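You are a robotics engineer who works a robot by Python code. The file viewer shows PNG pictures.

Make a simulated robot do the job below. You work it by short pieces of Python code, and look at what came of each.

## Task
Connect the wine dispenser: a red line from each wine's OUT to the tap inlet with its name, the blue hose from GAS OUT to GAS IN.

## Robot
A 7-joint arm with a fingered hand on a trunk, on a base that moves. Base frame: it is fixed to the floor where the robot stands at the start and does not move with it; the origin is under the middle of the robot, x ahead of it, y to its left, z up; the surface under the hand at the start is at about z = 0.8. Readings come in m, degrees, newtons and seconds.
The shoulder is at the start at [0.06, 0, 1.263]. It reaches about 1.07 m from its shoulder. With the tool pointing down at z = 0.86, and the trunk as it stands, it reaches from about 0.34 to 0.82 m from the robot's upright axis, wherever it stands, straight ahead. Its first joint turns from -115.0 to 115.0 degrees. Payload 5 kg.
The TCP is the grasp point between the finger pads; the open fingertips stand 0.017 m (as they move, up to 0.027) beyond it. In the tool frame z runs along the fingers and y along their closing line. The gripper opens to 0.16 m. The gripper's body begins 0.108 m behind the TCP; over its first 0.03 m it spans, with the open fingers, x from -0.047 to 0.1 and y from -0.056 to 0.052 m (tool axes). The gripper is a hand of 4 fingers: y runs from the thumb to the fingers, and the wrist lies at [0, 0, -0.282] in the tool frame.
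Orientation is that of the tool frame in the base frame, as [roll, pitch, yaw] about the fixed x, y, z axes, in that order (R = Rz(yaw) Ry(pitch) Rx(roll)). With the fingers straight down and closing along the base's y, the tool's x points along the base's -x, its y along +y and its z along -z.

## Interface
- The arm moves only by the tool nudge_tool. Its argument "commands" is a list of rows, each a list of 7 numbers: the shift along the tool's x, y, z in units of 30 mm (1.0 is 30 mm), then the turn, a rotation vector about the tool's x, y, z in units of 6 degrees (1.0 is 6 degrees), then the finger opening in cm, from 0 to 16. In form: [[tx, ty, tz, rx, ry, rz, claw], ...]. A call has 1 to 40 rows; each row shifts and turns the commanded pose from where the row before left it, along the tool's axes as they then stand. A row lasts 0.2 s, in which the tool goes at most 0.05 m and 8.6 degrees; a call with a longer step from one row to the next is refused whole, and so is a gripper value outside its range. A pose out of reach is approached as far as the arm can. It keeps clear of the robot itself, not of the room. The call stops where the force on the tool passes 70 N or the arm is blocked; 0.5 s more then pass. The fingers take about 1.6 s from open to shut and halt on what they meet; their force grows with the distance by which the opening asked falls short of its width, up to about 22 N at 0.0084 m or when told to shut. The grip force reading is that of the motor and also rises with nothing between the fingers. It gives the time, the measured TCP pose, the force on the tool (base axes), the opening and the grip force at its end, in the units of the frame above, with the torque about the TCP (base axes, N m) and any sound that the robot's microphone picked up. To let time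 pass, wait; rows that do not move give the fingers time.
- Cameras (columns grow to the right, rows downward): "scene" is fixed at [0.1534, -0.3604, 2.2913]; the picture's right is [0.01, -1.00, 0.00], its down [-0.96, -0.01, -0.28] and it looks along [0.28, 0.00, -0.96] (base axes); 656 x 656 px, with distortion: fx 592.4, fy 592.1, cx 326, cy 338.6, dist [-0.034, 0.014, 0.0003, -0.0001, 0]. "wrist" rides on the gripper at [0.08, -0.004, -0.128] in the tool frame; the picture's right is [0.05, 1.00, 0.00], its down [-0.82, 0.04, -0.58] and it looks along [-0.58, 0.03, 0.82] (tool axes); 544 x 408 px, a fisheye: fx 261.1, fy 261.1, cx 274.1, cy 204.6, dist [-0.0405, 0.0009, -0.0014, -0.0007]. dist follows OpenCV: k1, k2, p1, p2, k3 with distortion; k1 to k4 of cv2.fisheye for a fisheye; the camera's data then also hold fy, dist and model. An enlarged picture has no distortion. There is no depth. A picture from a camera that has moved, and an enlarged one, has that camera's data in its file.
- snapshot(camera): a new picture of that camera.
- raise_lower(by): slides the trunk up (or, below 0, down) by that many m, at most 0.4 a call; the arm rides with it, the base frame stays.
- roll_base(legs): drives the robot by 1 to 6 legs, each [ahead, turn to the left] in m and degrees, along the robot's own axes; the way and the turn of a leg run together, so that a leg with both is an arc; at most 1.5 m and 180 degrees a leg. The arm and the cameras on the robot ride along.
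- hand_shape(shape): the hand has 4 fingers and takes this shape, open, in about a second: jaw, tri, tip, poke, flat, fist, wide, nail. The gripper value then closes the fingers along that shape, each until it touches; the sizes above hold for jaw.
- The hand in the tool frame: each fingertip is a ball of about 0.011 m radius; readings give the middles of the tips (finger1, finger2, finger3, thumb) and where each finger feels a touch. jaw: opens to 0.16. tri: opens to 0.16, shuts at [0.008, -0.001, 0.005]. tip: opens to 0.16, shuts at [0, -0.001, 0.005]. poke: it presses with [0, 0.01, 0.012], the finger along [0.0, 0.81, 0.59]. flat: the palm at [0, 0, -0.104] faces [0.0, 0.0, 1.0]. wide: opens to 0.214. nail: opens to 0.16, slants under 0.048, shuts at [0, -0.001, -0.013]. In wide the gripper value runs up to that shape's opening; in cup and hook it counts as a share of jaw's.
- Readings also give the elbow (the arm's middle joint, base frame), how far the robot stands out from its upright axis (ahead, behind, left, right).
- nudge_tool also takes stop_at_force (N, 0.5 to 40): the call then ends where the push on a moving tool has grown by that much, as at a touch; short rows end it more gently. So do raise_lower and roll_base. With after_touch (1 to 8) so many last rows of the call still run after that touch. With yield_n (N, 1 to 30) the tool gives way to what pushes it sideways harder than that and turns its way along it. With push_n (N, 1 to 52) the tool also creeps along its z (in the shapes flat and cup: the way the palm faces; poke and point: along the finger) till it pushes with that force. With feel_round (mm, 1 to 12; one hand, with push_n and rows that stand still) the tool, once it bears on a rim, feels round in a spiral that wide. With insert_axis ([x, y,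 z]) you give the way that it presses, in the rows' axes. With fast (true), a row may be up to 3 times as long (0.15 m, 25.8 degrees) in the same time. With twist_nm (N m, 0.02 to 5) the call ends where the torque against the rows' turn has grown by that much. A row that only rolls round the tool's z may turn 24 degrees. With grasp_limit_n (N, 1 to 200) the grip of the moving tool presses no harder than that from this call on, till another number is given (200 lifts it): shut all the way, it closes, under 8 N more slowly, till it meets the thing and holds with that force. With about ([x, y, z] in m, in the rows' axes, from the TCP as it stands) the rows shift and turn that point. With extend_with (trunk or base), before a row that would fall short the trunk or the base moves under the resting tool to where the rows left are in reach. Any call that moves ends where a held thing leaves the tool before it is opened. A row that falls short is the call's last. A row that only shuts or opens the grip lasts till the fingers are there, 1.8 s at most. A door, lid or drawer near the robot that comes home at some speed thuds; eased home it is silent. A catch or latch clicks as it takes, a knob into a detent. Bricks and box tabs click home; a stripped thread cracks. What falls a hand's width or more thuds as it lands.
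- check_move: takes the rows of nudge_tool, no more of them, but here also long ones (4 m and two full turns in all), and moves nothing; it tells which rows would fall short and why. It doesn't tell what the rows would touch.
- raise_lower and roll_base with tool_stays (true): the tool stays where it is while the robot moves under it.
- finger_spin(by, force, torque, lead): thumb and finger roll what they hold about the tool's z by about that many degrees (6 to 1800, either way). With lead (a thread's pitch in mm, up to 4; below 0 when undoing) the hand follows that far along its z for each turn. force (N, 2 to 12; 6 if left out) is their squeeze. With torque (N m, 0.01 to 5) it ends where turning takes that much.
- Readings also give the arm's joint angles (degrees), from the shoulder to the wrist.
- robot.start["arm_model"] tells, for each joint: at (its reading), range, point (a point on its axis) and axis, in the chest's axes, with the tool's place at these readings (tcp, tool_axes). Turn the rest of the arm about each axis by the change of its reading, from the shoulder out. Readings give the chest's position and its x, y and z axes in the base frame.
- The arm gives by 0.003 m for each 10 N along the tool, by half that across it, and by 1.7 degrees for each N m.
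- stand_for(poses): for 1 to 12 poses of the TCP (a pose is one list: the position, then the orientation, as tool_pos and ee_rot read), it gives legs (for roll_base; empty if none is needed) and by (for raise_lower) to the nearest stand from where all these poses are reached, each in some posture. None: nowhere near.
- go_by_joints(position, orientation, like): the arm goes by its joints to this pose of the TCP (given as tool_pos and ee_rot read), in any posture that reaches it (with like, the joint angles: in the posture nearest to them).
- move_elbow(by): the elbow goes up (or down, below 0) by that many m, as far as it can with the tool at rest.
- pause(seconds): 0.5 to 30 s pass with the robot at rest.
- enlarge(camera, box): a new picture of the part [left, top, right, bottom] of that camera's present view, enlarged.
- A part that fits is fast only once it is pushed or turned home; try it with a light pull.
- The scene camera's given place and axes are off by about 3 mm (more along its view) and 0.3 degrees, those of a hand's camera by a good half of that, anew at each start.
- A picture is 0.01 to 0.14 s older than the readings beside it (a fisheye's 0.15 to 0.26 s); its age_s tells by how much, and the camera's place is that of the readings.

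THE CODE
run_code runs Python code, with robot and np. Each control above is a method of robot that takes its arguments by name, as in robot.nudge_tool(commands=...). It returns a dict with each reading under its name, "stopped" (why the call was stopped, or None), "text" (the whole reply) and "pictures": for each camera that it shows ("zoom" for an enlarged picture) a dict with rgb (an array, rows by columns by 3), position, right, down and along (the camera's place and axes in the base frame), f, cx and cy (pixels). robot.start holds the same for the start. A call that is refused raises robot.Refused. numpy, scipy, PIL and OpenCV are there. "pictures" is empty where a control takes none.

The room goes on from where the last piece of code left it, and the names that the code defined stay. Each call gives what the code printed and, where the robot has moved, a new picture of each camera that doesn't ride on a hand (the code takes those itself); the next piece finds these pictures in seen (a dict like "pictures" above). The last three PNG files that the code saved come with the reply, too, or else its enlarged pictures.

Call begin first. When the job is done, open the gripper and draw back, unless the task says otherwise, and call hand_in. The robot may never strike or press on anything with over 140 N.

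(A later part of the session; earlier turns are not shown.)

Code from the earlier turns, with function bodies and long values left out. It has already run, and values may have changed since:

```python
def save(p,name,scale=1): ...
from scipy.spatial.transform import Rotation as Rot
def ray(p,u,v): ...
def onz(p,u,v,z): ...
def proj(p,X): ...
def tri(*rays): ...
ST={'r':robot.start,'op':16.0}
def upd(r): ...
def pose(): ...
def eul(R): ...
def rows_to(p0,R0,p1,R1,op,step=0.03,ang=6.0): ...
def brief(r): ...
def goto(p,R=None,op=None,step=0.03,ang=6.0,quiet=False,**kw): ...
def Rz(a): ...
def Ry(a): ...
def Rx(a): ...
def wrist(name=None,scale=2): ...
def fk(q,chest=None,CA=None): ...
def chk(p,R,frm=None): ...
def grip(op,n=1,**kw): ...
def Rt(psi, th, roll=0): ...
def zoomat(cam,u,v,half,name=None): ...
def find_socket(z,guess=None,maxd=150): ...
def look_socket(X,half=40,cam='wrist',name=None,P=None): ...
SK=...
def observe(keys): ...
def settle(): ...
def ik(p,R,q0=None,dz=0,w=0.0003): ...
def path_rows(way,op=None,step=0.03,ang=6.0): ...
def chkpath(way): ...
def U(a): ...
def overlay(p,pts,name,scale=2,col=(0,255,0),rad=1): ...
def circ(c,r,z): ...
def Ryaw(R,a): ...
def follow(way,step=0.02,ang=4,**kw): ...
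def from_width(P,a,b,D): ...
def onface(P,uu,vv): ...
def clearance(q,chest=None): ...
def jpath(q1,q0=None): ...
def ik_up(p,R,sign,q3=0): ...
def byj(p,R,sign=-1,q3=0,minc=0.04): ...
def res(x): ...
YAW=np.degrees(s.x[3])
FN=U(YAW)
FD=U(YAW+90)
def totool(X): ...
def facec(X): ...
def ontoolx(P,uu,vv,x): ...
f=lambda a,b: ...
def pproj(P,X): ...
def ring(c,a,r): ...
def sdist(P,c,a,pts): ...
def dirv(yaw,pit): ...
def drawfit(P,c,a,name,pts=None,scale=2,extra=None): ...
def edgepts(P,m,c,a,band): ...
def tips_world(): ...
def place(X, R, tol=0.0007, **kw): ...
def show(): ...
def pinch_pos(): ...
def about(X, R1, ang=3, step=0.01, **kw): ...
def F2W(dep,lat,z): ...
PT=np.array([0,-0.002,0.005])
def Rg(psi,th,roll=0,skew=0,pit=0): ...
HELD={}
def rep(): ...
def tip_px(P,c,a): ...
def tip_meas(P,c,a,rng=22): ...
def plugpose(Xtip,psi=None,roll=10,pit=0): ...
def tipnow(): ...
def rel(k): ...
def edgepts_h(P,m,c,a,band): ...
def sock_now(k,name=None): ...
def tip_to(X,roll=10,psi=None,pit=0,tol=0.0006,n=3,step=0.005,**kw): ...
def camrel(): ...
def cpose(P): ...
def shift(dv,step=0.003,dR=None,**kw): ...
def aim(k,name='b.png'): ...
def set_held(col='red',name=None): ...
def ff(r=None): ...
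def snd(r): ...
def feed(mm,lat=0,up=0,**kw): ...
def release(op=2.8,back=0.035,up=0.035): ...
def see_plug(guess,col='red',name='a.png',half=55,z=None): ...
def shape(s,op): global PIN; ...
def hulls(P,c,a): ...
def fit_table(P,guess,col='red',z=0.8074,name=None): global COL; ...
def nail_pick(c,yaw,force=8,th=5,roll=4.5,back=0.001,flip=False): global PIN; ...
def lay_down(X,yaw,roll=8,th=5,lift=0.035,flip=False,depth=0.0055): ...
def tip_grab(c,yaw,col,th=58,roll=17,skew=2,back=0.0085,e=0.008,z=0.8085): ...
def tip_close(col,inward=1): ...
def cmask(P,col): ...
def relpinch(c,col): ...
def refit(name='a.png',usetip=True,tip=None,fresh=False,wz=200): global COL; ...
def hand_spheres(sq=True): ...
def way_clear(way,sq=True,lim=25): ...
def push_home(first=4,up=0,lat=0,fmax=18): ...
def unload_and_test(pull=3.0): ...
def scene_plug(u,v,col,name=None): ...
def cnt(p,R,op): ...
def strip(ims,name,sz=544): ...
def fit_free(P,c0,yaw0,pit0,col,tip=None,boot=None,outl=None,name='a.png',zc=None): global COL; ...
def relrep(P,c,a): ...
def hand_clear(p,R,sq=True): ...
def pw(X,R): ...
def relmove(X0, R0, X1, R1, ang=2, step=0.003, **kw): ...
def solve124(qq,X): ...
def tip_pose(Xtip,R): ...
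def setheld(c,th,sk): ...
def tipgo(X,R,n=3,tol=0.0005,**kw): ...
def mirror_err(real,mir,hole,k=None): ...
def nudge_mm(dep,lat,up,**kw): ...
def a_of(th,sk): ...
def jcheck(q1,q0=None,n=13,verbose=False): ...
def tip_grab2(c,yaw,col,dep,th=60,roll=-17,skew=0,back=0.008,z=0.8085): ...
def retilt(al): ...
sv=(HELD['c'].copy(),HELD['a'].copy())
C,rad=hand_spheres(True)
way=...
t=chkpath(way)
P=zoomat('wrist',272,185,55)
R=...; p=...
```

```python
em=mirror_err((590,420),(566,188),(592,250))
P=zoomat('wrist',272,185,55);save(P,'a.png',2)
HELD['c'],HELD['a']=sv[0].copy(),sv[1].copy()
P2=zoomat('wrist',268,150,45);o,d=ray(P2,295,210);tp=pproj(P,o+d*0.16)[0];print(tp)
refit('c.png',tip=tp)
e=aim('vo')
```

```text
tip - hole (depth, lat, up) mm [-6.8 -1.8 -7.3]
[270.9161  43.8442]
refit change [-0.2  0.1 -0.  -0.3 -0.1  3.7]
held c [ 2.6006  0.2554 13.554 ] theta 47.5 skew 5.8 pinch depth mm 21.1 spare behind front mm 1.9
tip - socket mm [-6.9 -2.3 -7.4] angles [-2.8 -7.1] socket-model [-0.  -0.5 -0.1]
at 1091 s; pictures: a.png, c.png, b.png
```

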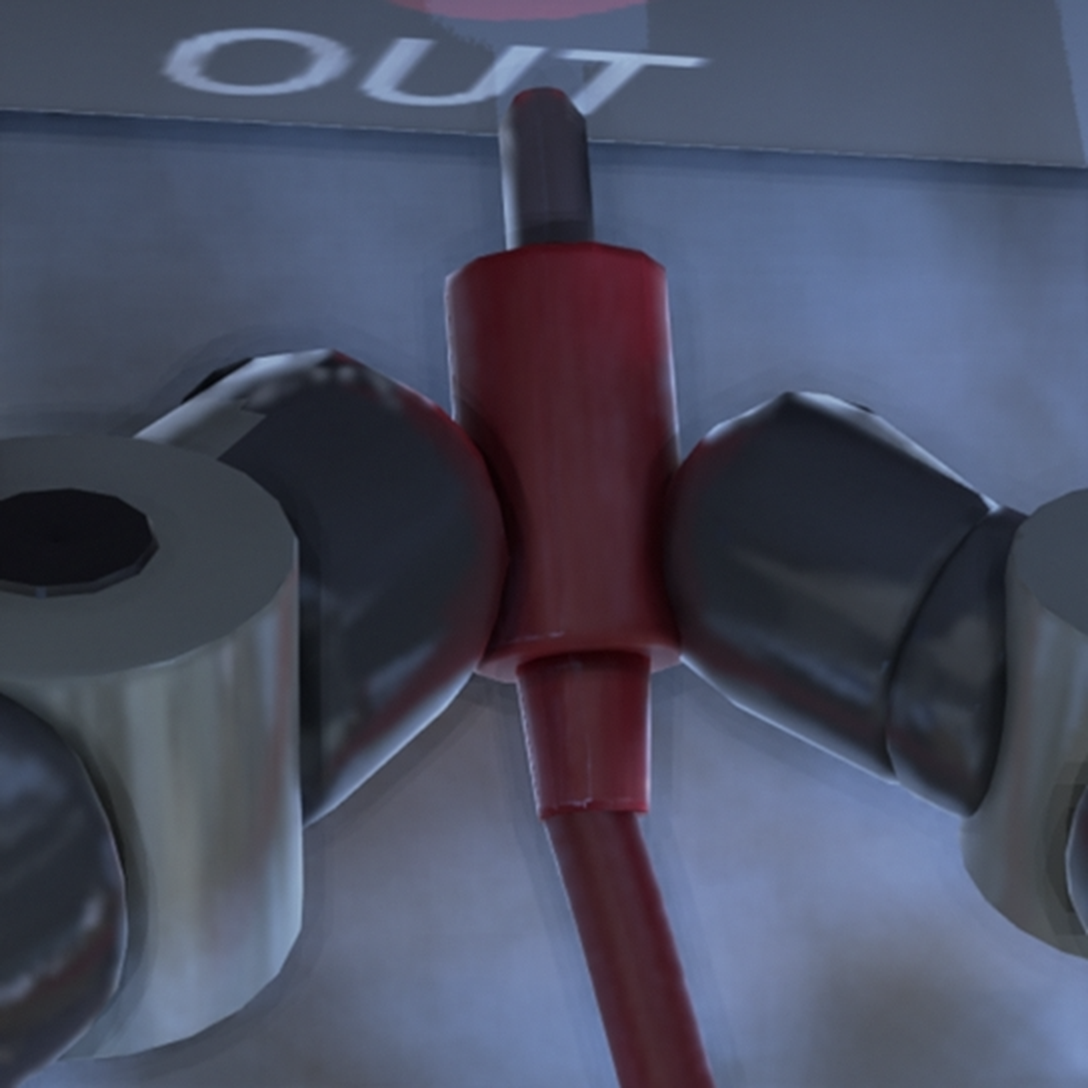

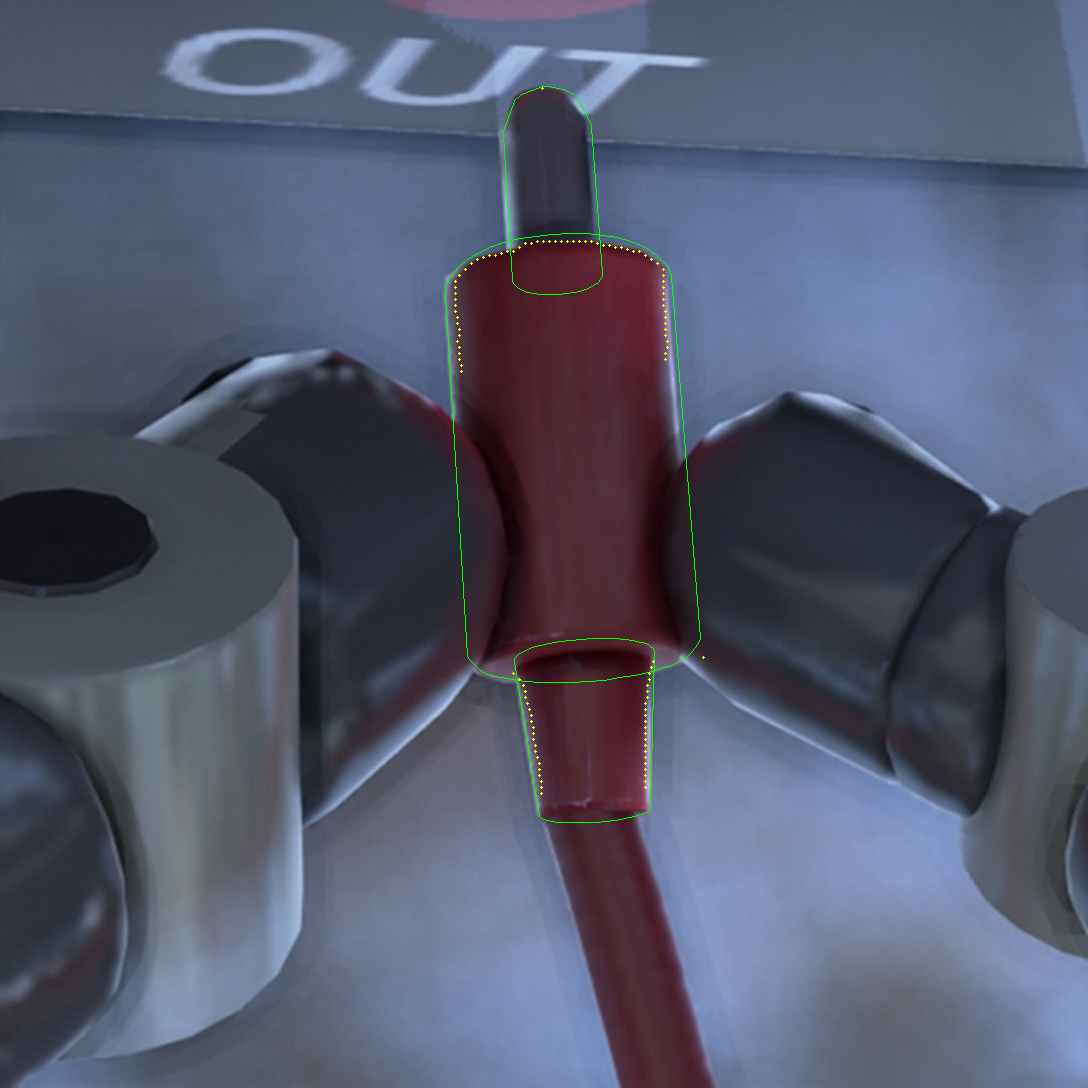

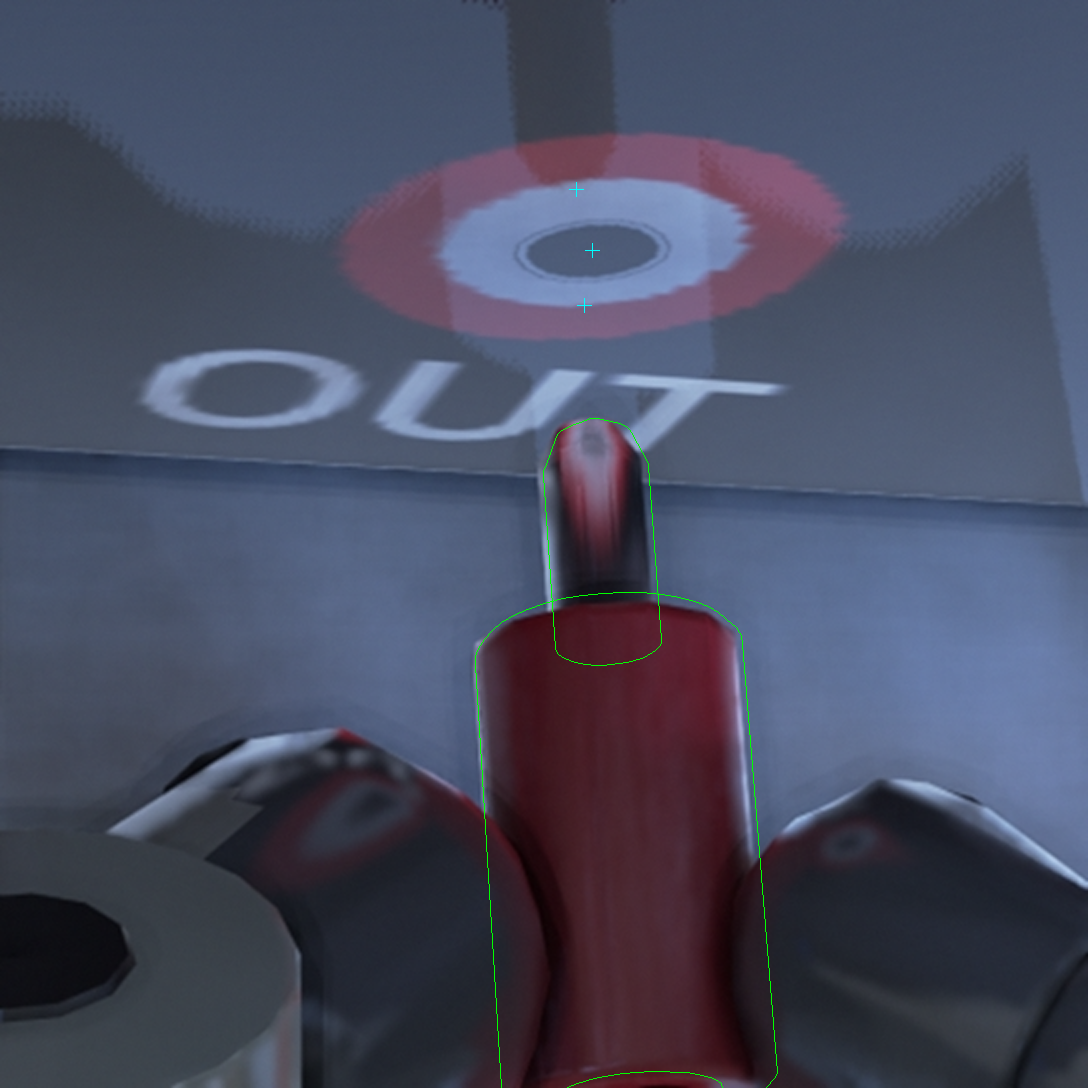

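```python
tip_to(SK['vo']-FN*0.004,roll=19,pit=0);settle();show()
e=aim('vo')
```

```text
tips [[0.6912, 0.0275, 0.8965], [0.6858, 0.0984, 0.8469], [0.6512, 0.0205, 0.8515], [0.6902, 0.1272, 0.8379]] 
  touch [None, [-0.0012, 0.007, 0.0057], None, [-0.0014, -0.008, 0.0063]] F [-0.01, -0.27, 0.29] T [0.01, 0.0, -0.01] op 0.0095 gf 12.8
tip - socket mm [-4.5  0.5  0.7] angles [-0.2  0.4] socket-model [-0.  -0.3  1.6]
at 1094 s; pictures: scene, b.png
```

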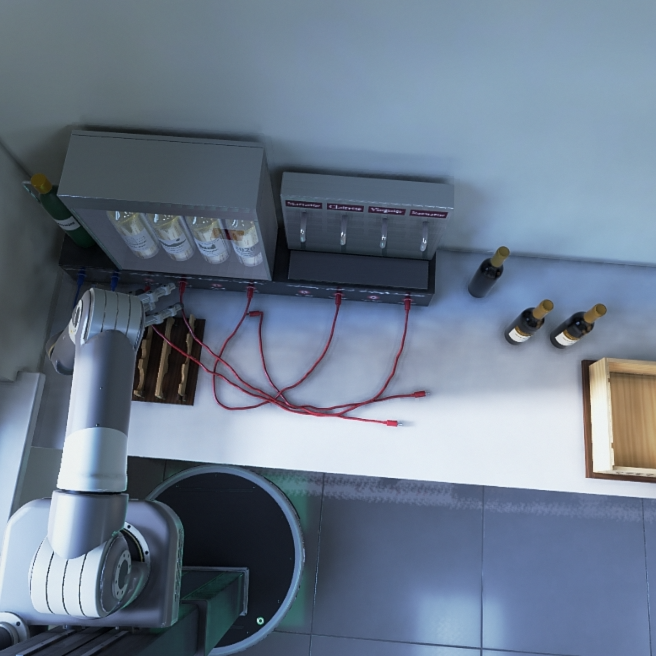

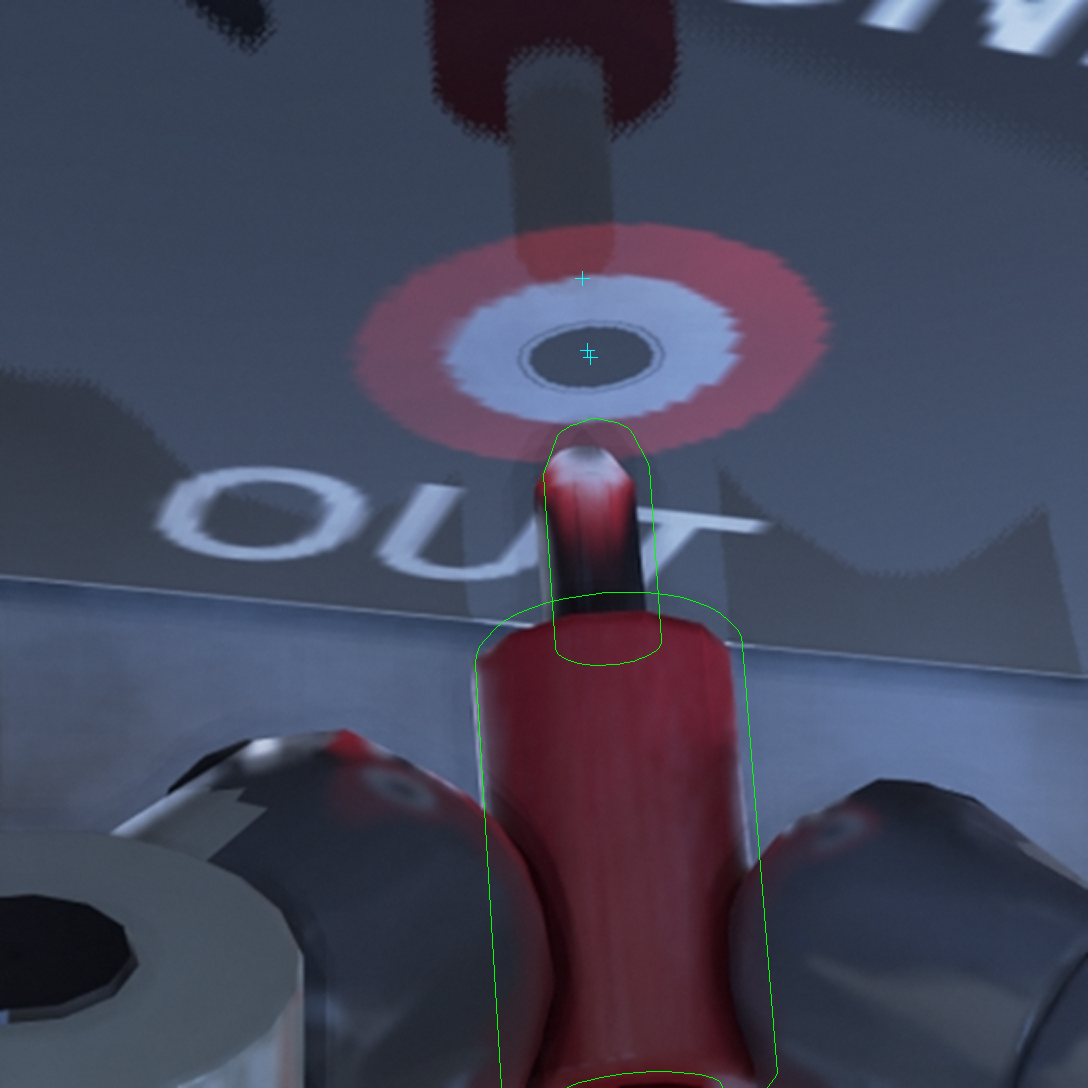

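```python
em=mirror_err((582,448),(568,286),(590,356))
P=zoomat('wrist',272,185,55);P2=zoomat('wrist',268,150,45);o,d=ray(P2,291,223.5);tp=pproj(P,o+d*0.16)[0]
refit('c.png',tip=tp)
nudge_mm(1.5,-em[1]*0.9,-em[2]*0.9)
e=aim('vo')
```

```text
tip - hole (depth, lat, up) mm [-5.2  0.4 -1.4]
refit change [-0.5 -0.1 -0.  -3.6 -0.2  3.4]
held c [ 1.9257  0.161  13.4567] theta 51.2 skew 6.0 pinch depth mm 20.6 spare behind front mm 3.4
F [-0.  -0.   0.1] op 0.0093 gf 19.1 touch [1, 3] [] 
tip - socket mm [-2.9  0.1 -0.8] angles [-1.2 -3.1] socket-model [-0.  -0.6  1.7]
at 1095 s; pictures: scene, c.png, b.png
```

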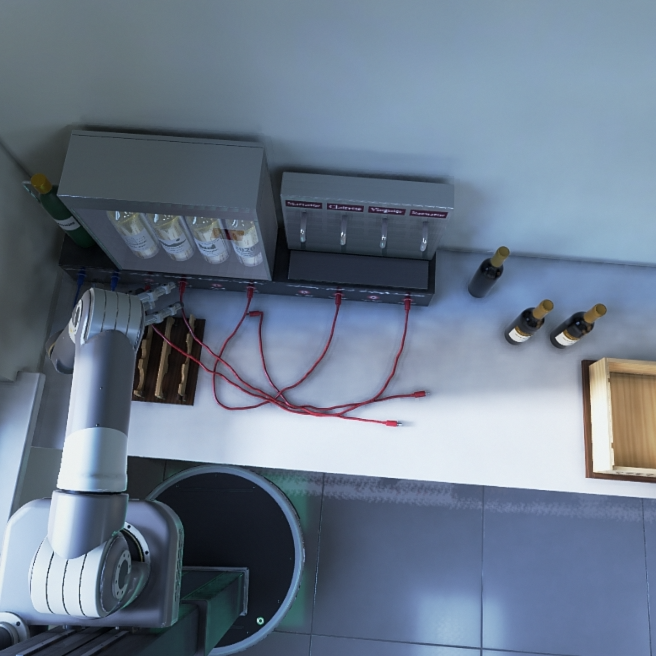

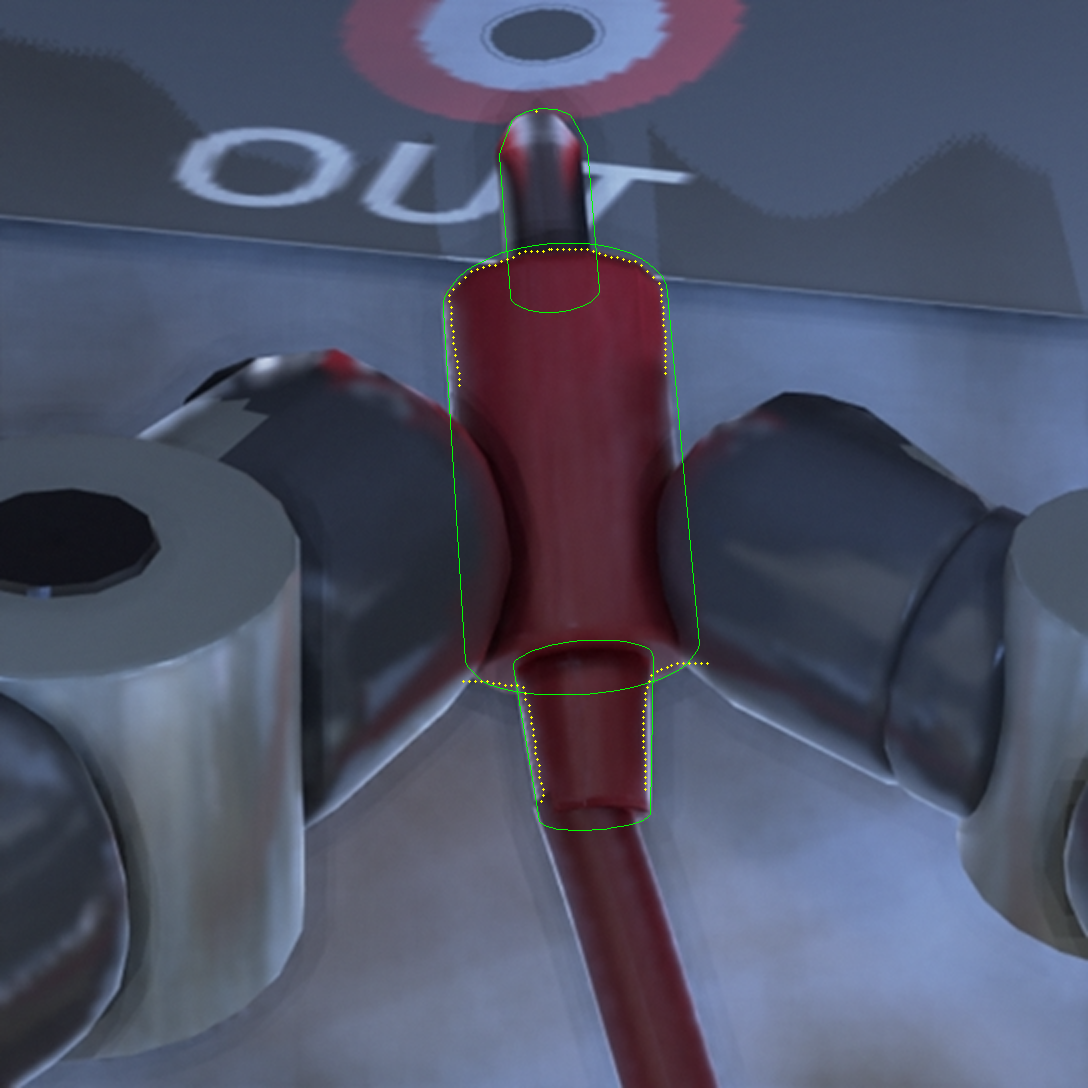

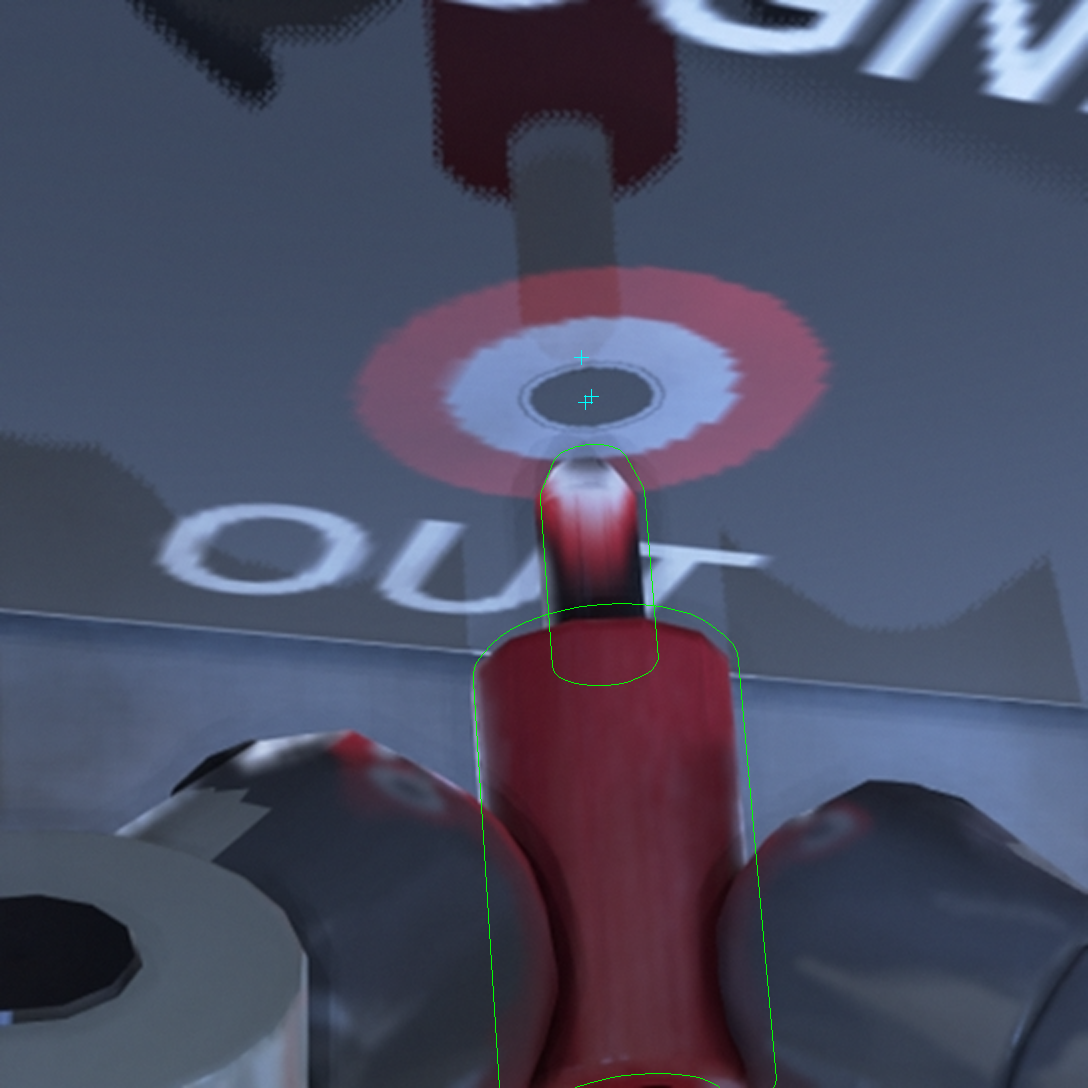

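```python
em=mirror_err((584,459),(574,360),(591,397))
nudge_mm(1.0,-em[1]*0.9,-em[2]*0.9+0.2)
feed(2);feed(2);feed(2)
z=zoomat('wrist',268,150,45);save(z,'a.png',2)
```

```text
tip - hole (depth, lat, up) mm [-3.1  0.2 -1.6]
F [-0.5  0.1  0.1] op 0.0086 gf 21.6 touch [1, 3] [] 
tip [-1.8 -1.4  2.1] F [-0.5 -0.  -0.2] op 0.0085 touch [1, 3] [] 
tip [ 0.5 -1.1  1.3] F [ 0.3 -0.4  0. ] op 0.0084 touch [1, 3] [] 
tip [ 4.2 -0.5  1.7] F [-2.7  0.6  1.4] op 0.0085 touch [1, 3] []
at 1099 s; pictures: scene, a.png
```

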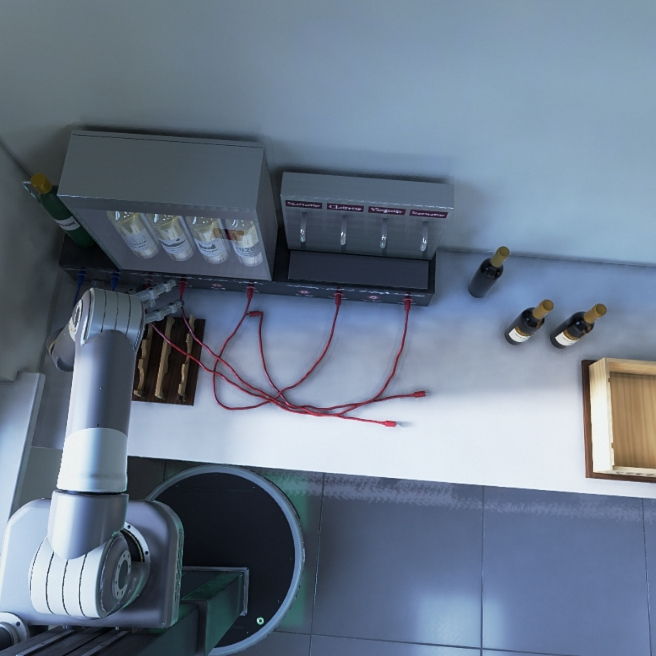

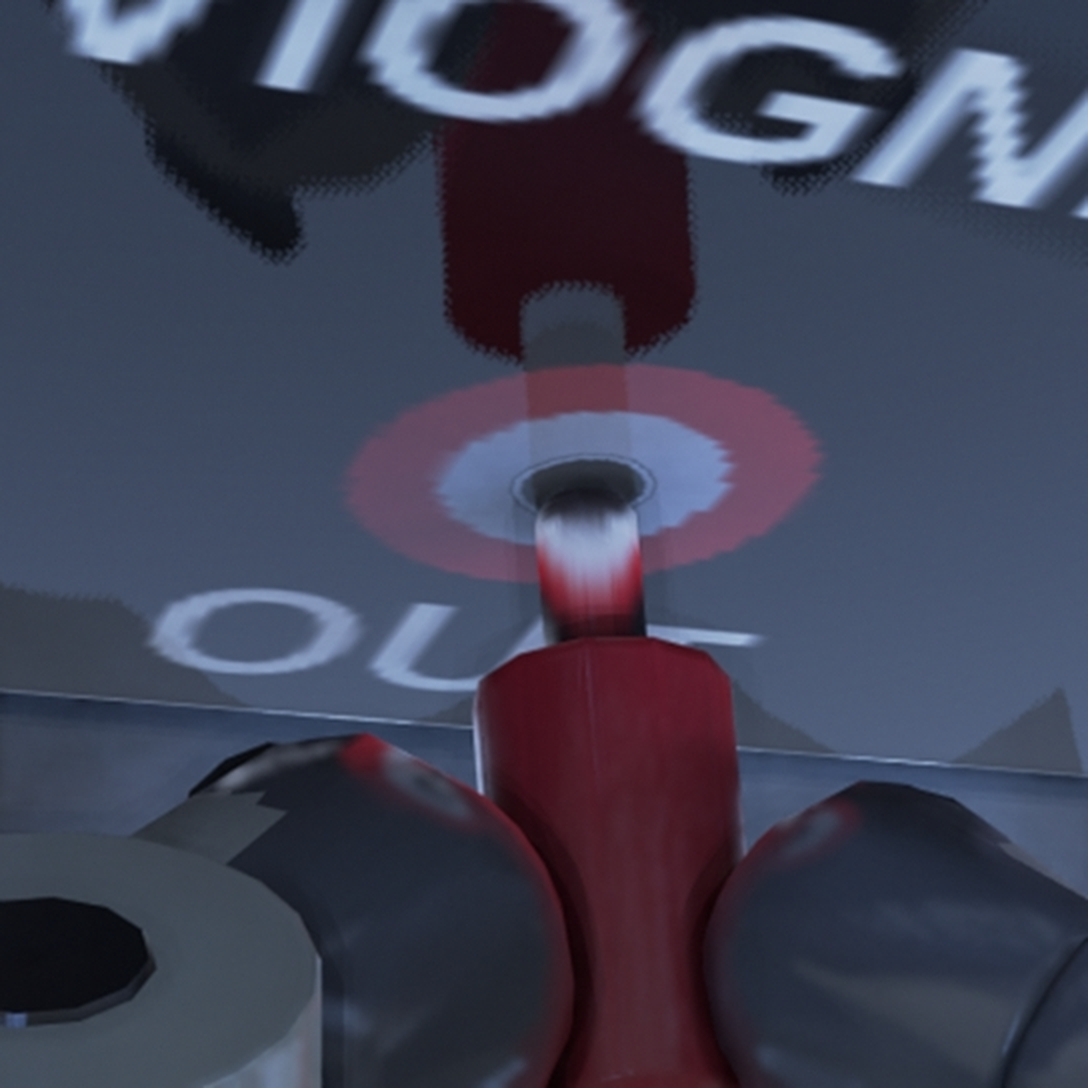

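```python
P=zoomat('wrist',272,185,55);save(P,'a.png',2)
P2=zoomat('wrist',268,150,45);o,d=ray(P2,293.5,244);tp=pproj(P,o+d*0.16)[0]
sv=(HELD['c'].copy(),HELD['a'].copy())
refit('c.png',tip=tp,wz=0.3);e=aim('vo');show()
```

```text
refit change [ -3.5  -0.8 -10.5 -14.4   3.    2.4]
held c [6.5008 0.1388 4.9227] theta 65.7 skew 2.9 pinch depth mm 16.2 spare behind front mm -0.4
tip - socket mm [ 0.  -2.   0.2] angles [ -8.8 -15.6] socket-model [0.1 1.5 4.4]
  tips [[0.6994, 0.0269, 0.8974], [0.694, 0.0978, 0.8478], [0.6594, 0.0199, 0.8524], [0.6974, 0.1268, 0.8399]] 
  touch [None, [-0.0021, 0.0059, 0.0065], None, [-0.0017, -0.0073, 0.0061]] F [-2.65, 0.81, 1.42] T [0.01, 0.03, 0.02] op 0.0085 gf 21.7
at 1100 s; pictures: a.png, c.png, b.png
```

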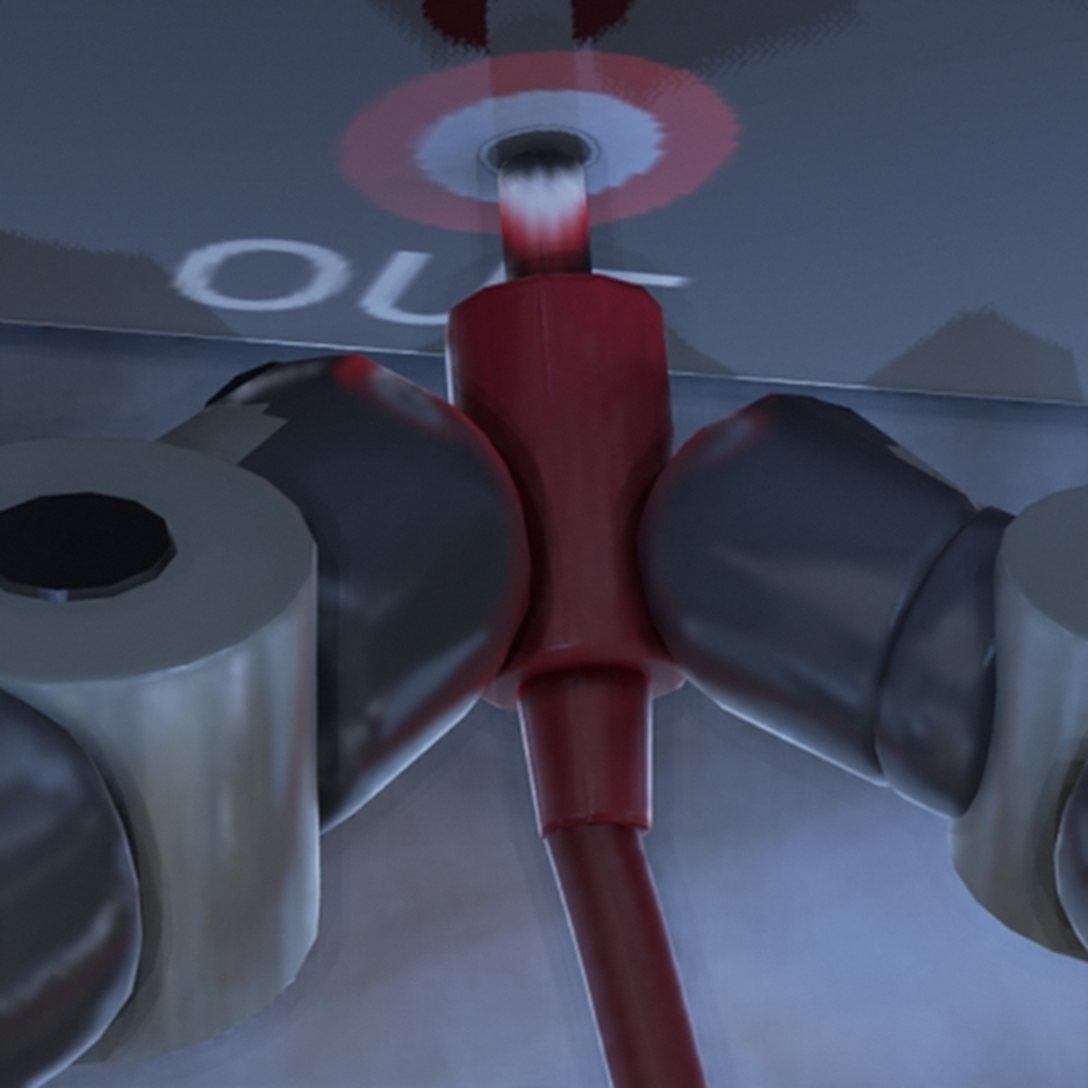

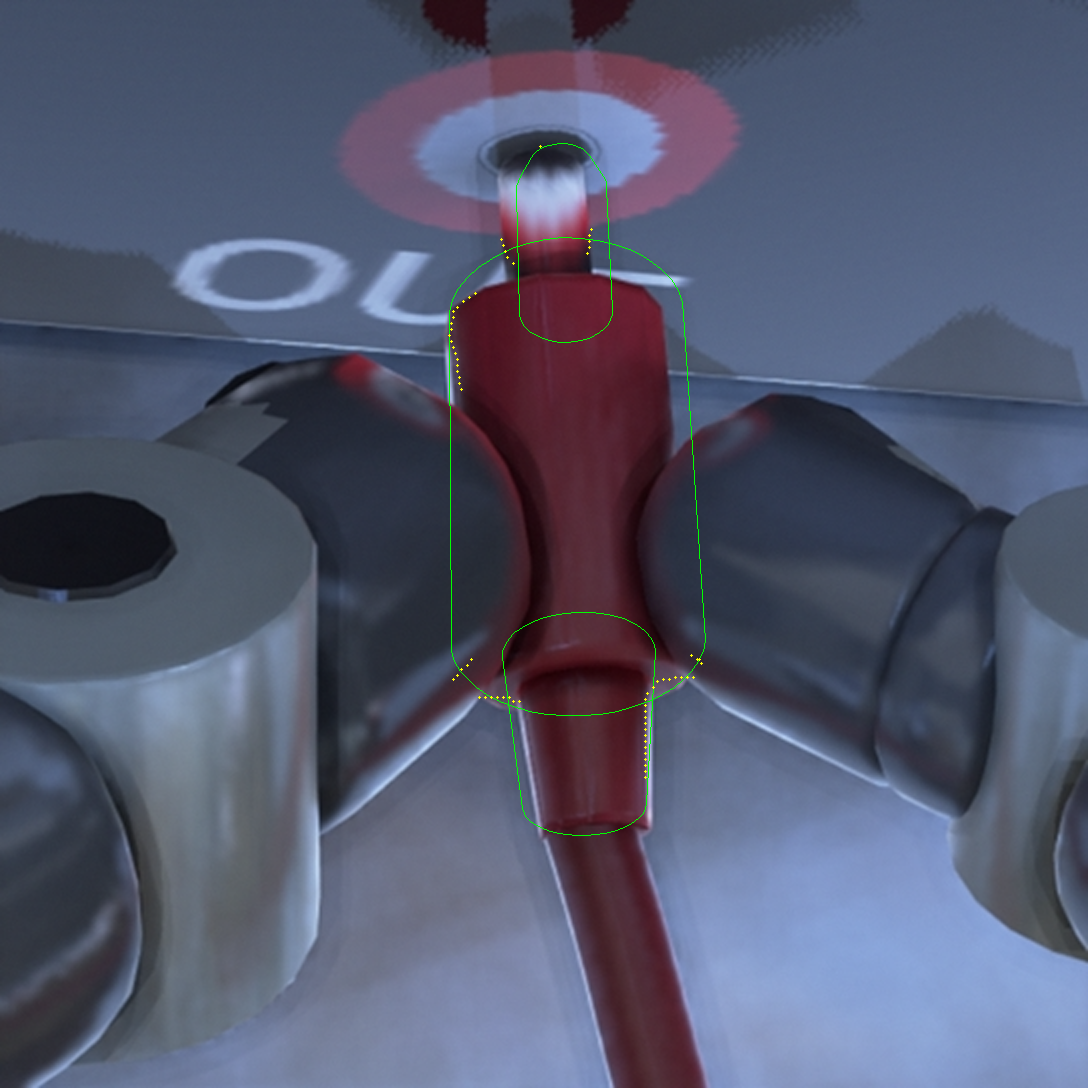

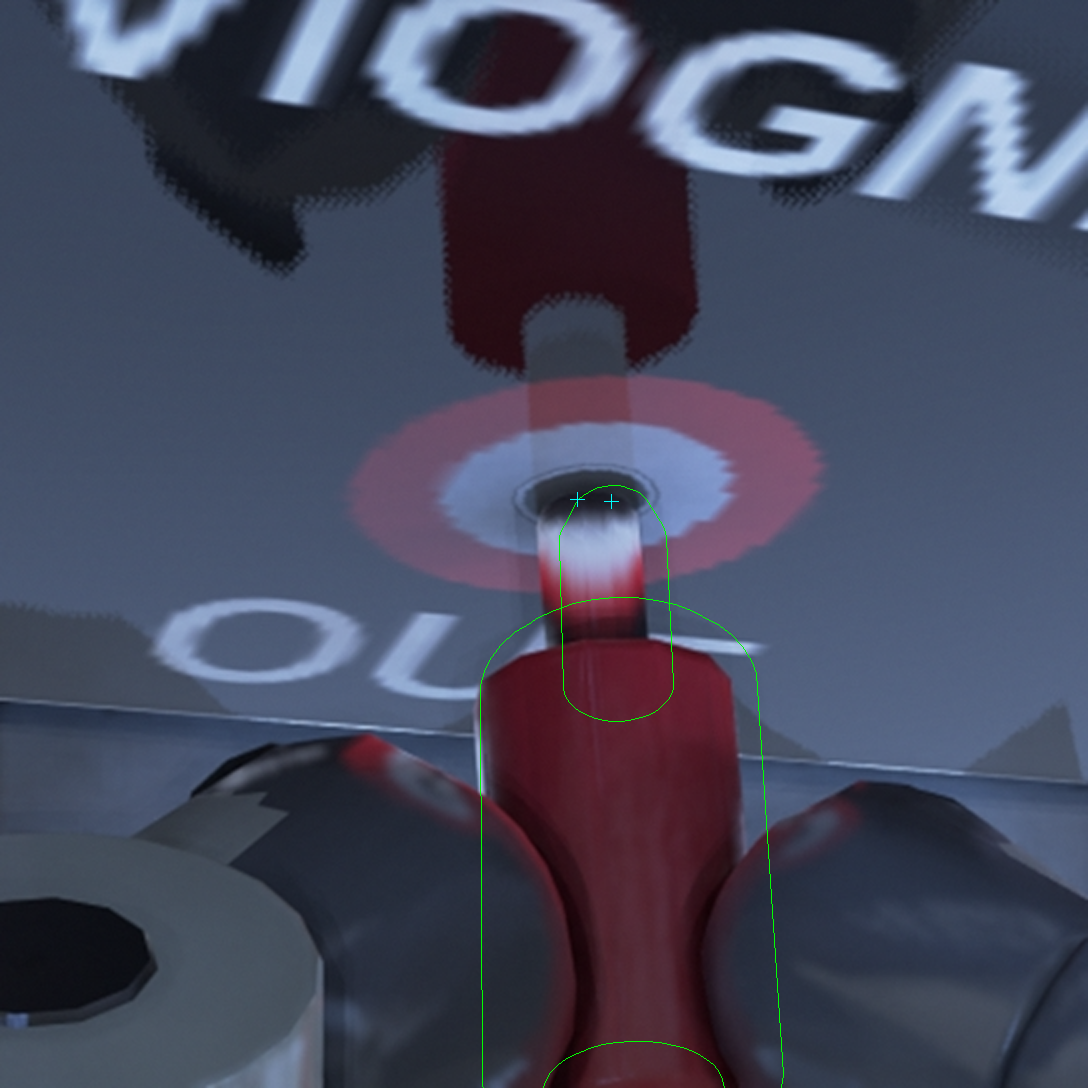

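```python
HELD['c'],HELD['a']=sv[0].copy(),sv[1].copy()
HELD['c']=HELD['c']+np.array([-0.0028,0,0.0008])
p,R=pose()
def rowmm(dep,lat,up): return [*map(float,R.T@(FN*dep+FD*lat+np.array([0,0,up]))/30),0,0,0,0]
rows=[rowmm(-0.3,0.2,1.2),rowmm(0,0.1,1.1),rowmm(1.5,0,0.3),rowmm(1.5,0,0),rowmm(1.5,0,0)]+[[0]*7]*2
r=upd(robot.nudge_tool(commands=rows,grasp_limit_n=14));print(ff(r),r['opening'],r['gripper_force'],r['touch'])
z=zoomat('wrist',270,170,55);save(z,'a.png',2)
```

```text
[-4.3  0.5  0.9] 0.0082 13.6 [None, [-0.0022, 0.0068, 0.0073], None, [-0.0017, -0.007, 0.0068]]
at 1101 s; pictures: scene, a.png
```

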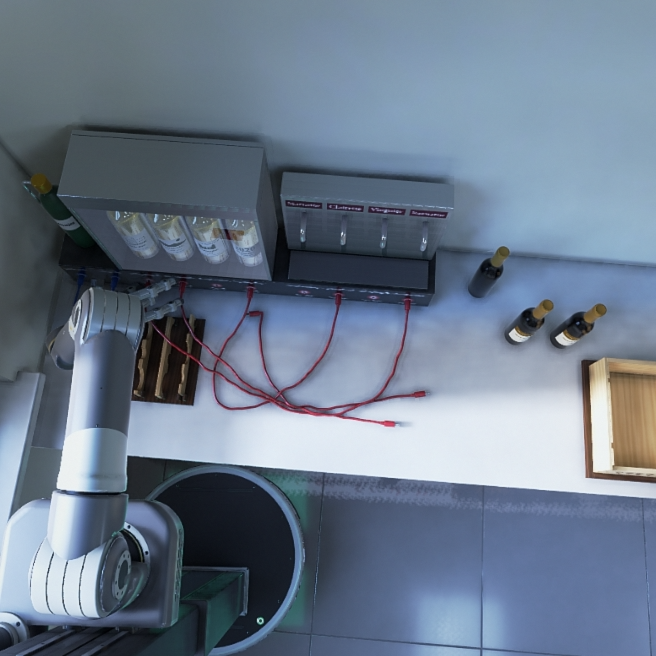

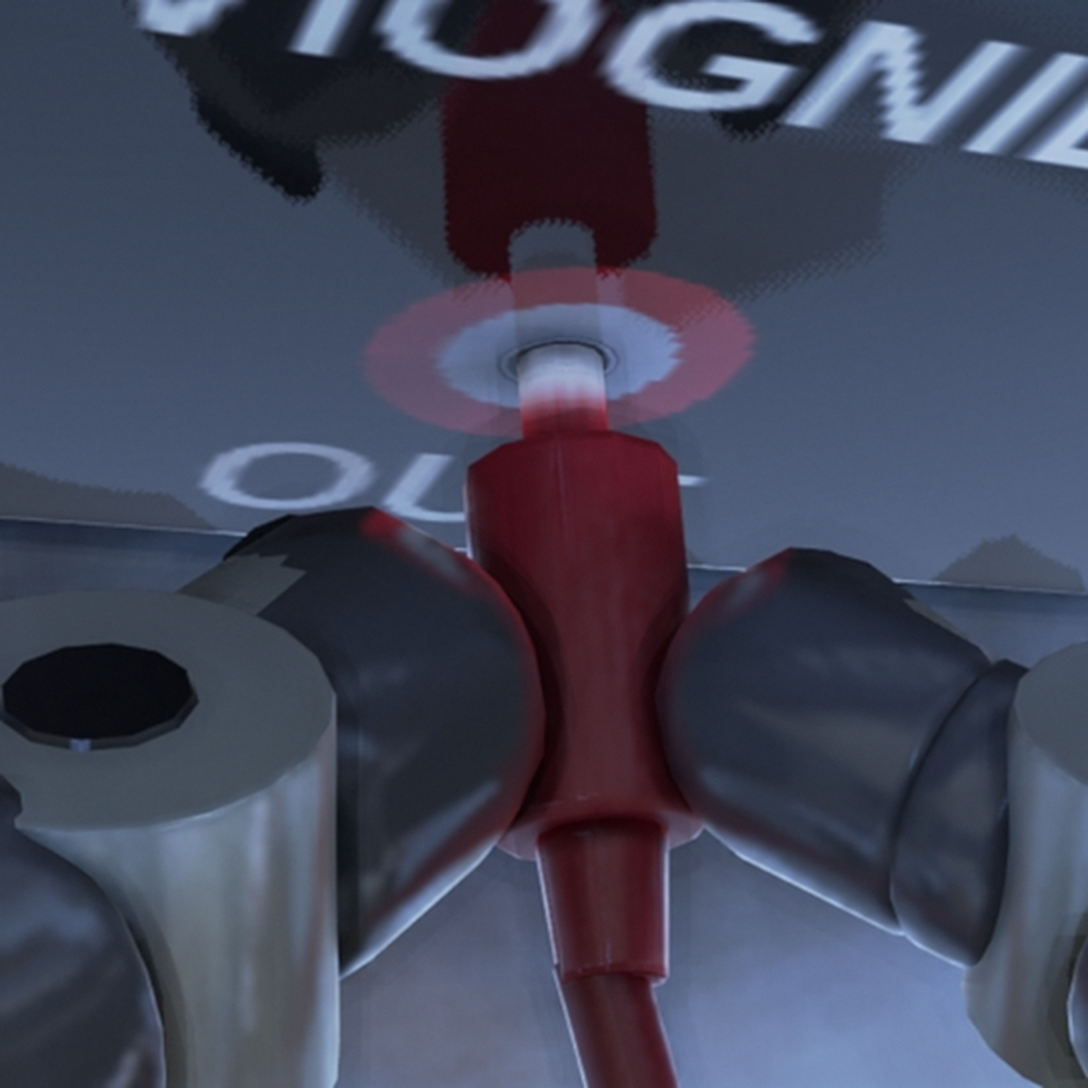

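```python
p,R=pose();print({k:v for k,v in hand_clear(p,R).items() if v[0]<20},facec(p+R@PT))
feed(2,up=-0.5)
p,R=pose();X0=p+R@PT
for al in (4,6,8):
    R1=R@Rot.from_rotvec([0,np.radians(al),0]).as_matrix();print(al,{k:v for k,v in hand_clear(X0-R1@PT,R1).items() if v[0]<20})
z=zoomat('wrist',270,170,55);save(z,'a.png',2)
```

```text
{'rack': (14, 19), 'plinth': (9, 0), 'cab': (8, 0)} [-0.0282  0.4158  0.8464]
tip [ 5.5 -0.6 -0.1] F [-3.9  0.5  1.1] op 0.0083 touch [1, 3] [] 
4 {'rack': (11, 19), 'plinth': (7, 0), 'cab': (6, 0)}
6 {'rack': (9, 19), 'plinth': (8, 0), 'cab': (7, 0)}
8 {'rack': (7, 19), 'plinth': (9, 0), 'cab': (8, 0)}
at 1102 s; pictures: scene, a.png
```

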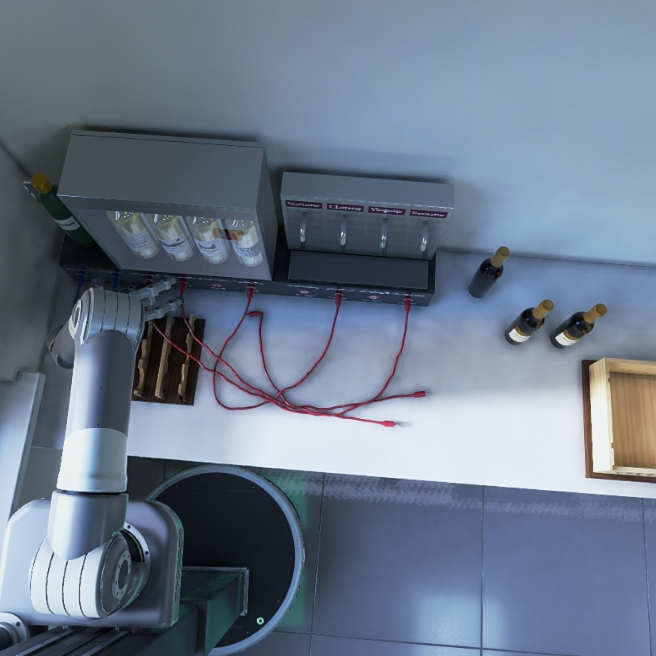

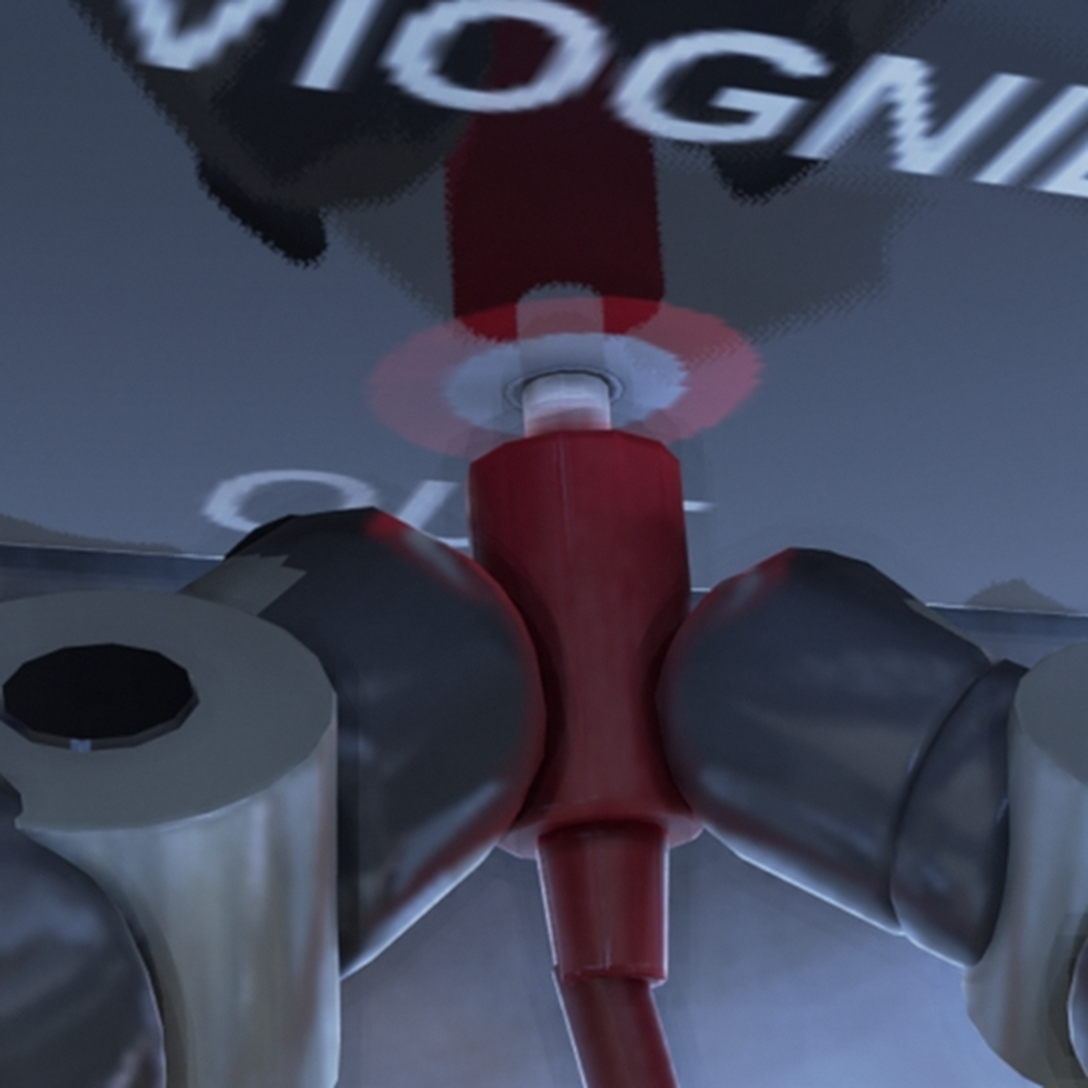

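```python
p,R=pose();X0=p+R@PT;Q=Rot.from_rotvec([0,np.radians(8),0]).as_matrix()
relmove(X0,R,X0+[0,0,-0.0018]-FD*0.0004,R@Q,ang=2)
HELD['c']=PT+Q.T@(HELD['c']-PT);HELD['a']=Q.T@HELD['a']
p,R=pose();print({k:v for k,v in hand_clear(p,R).items() if v[0]<20},ff())
z=zoomat('wrist',270,170,55);save(z,'a.png',2)
```

```text
pinch [-0.0252  0.4133  0.8432] None
  tips [[0.7018, 0.0271, 0.8998], [0.6998, 0.0967, 0.8483], [0.6681, 0.0175, 0.8505], [0.7035, 0.1252, 0.8402]] 
  touch [None, [-0.0013, 0.0059, 0.0072], None, [-0.0019, -0.007, 0.0059]] F [-3.92, 1.31, 0.32] T [-0.01, 0.07, 0.01] op 0.0081 gf 14.0
{'rack': (5, 19), 'plinth': (9, 0), 'cab': (9, 0)} [-4.   1.   0.3]
at 1104 s; pictures: scene, a.png
```

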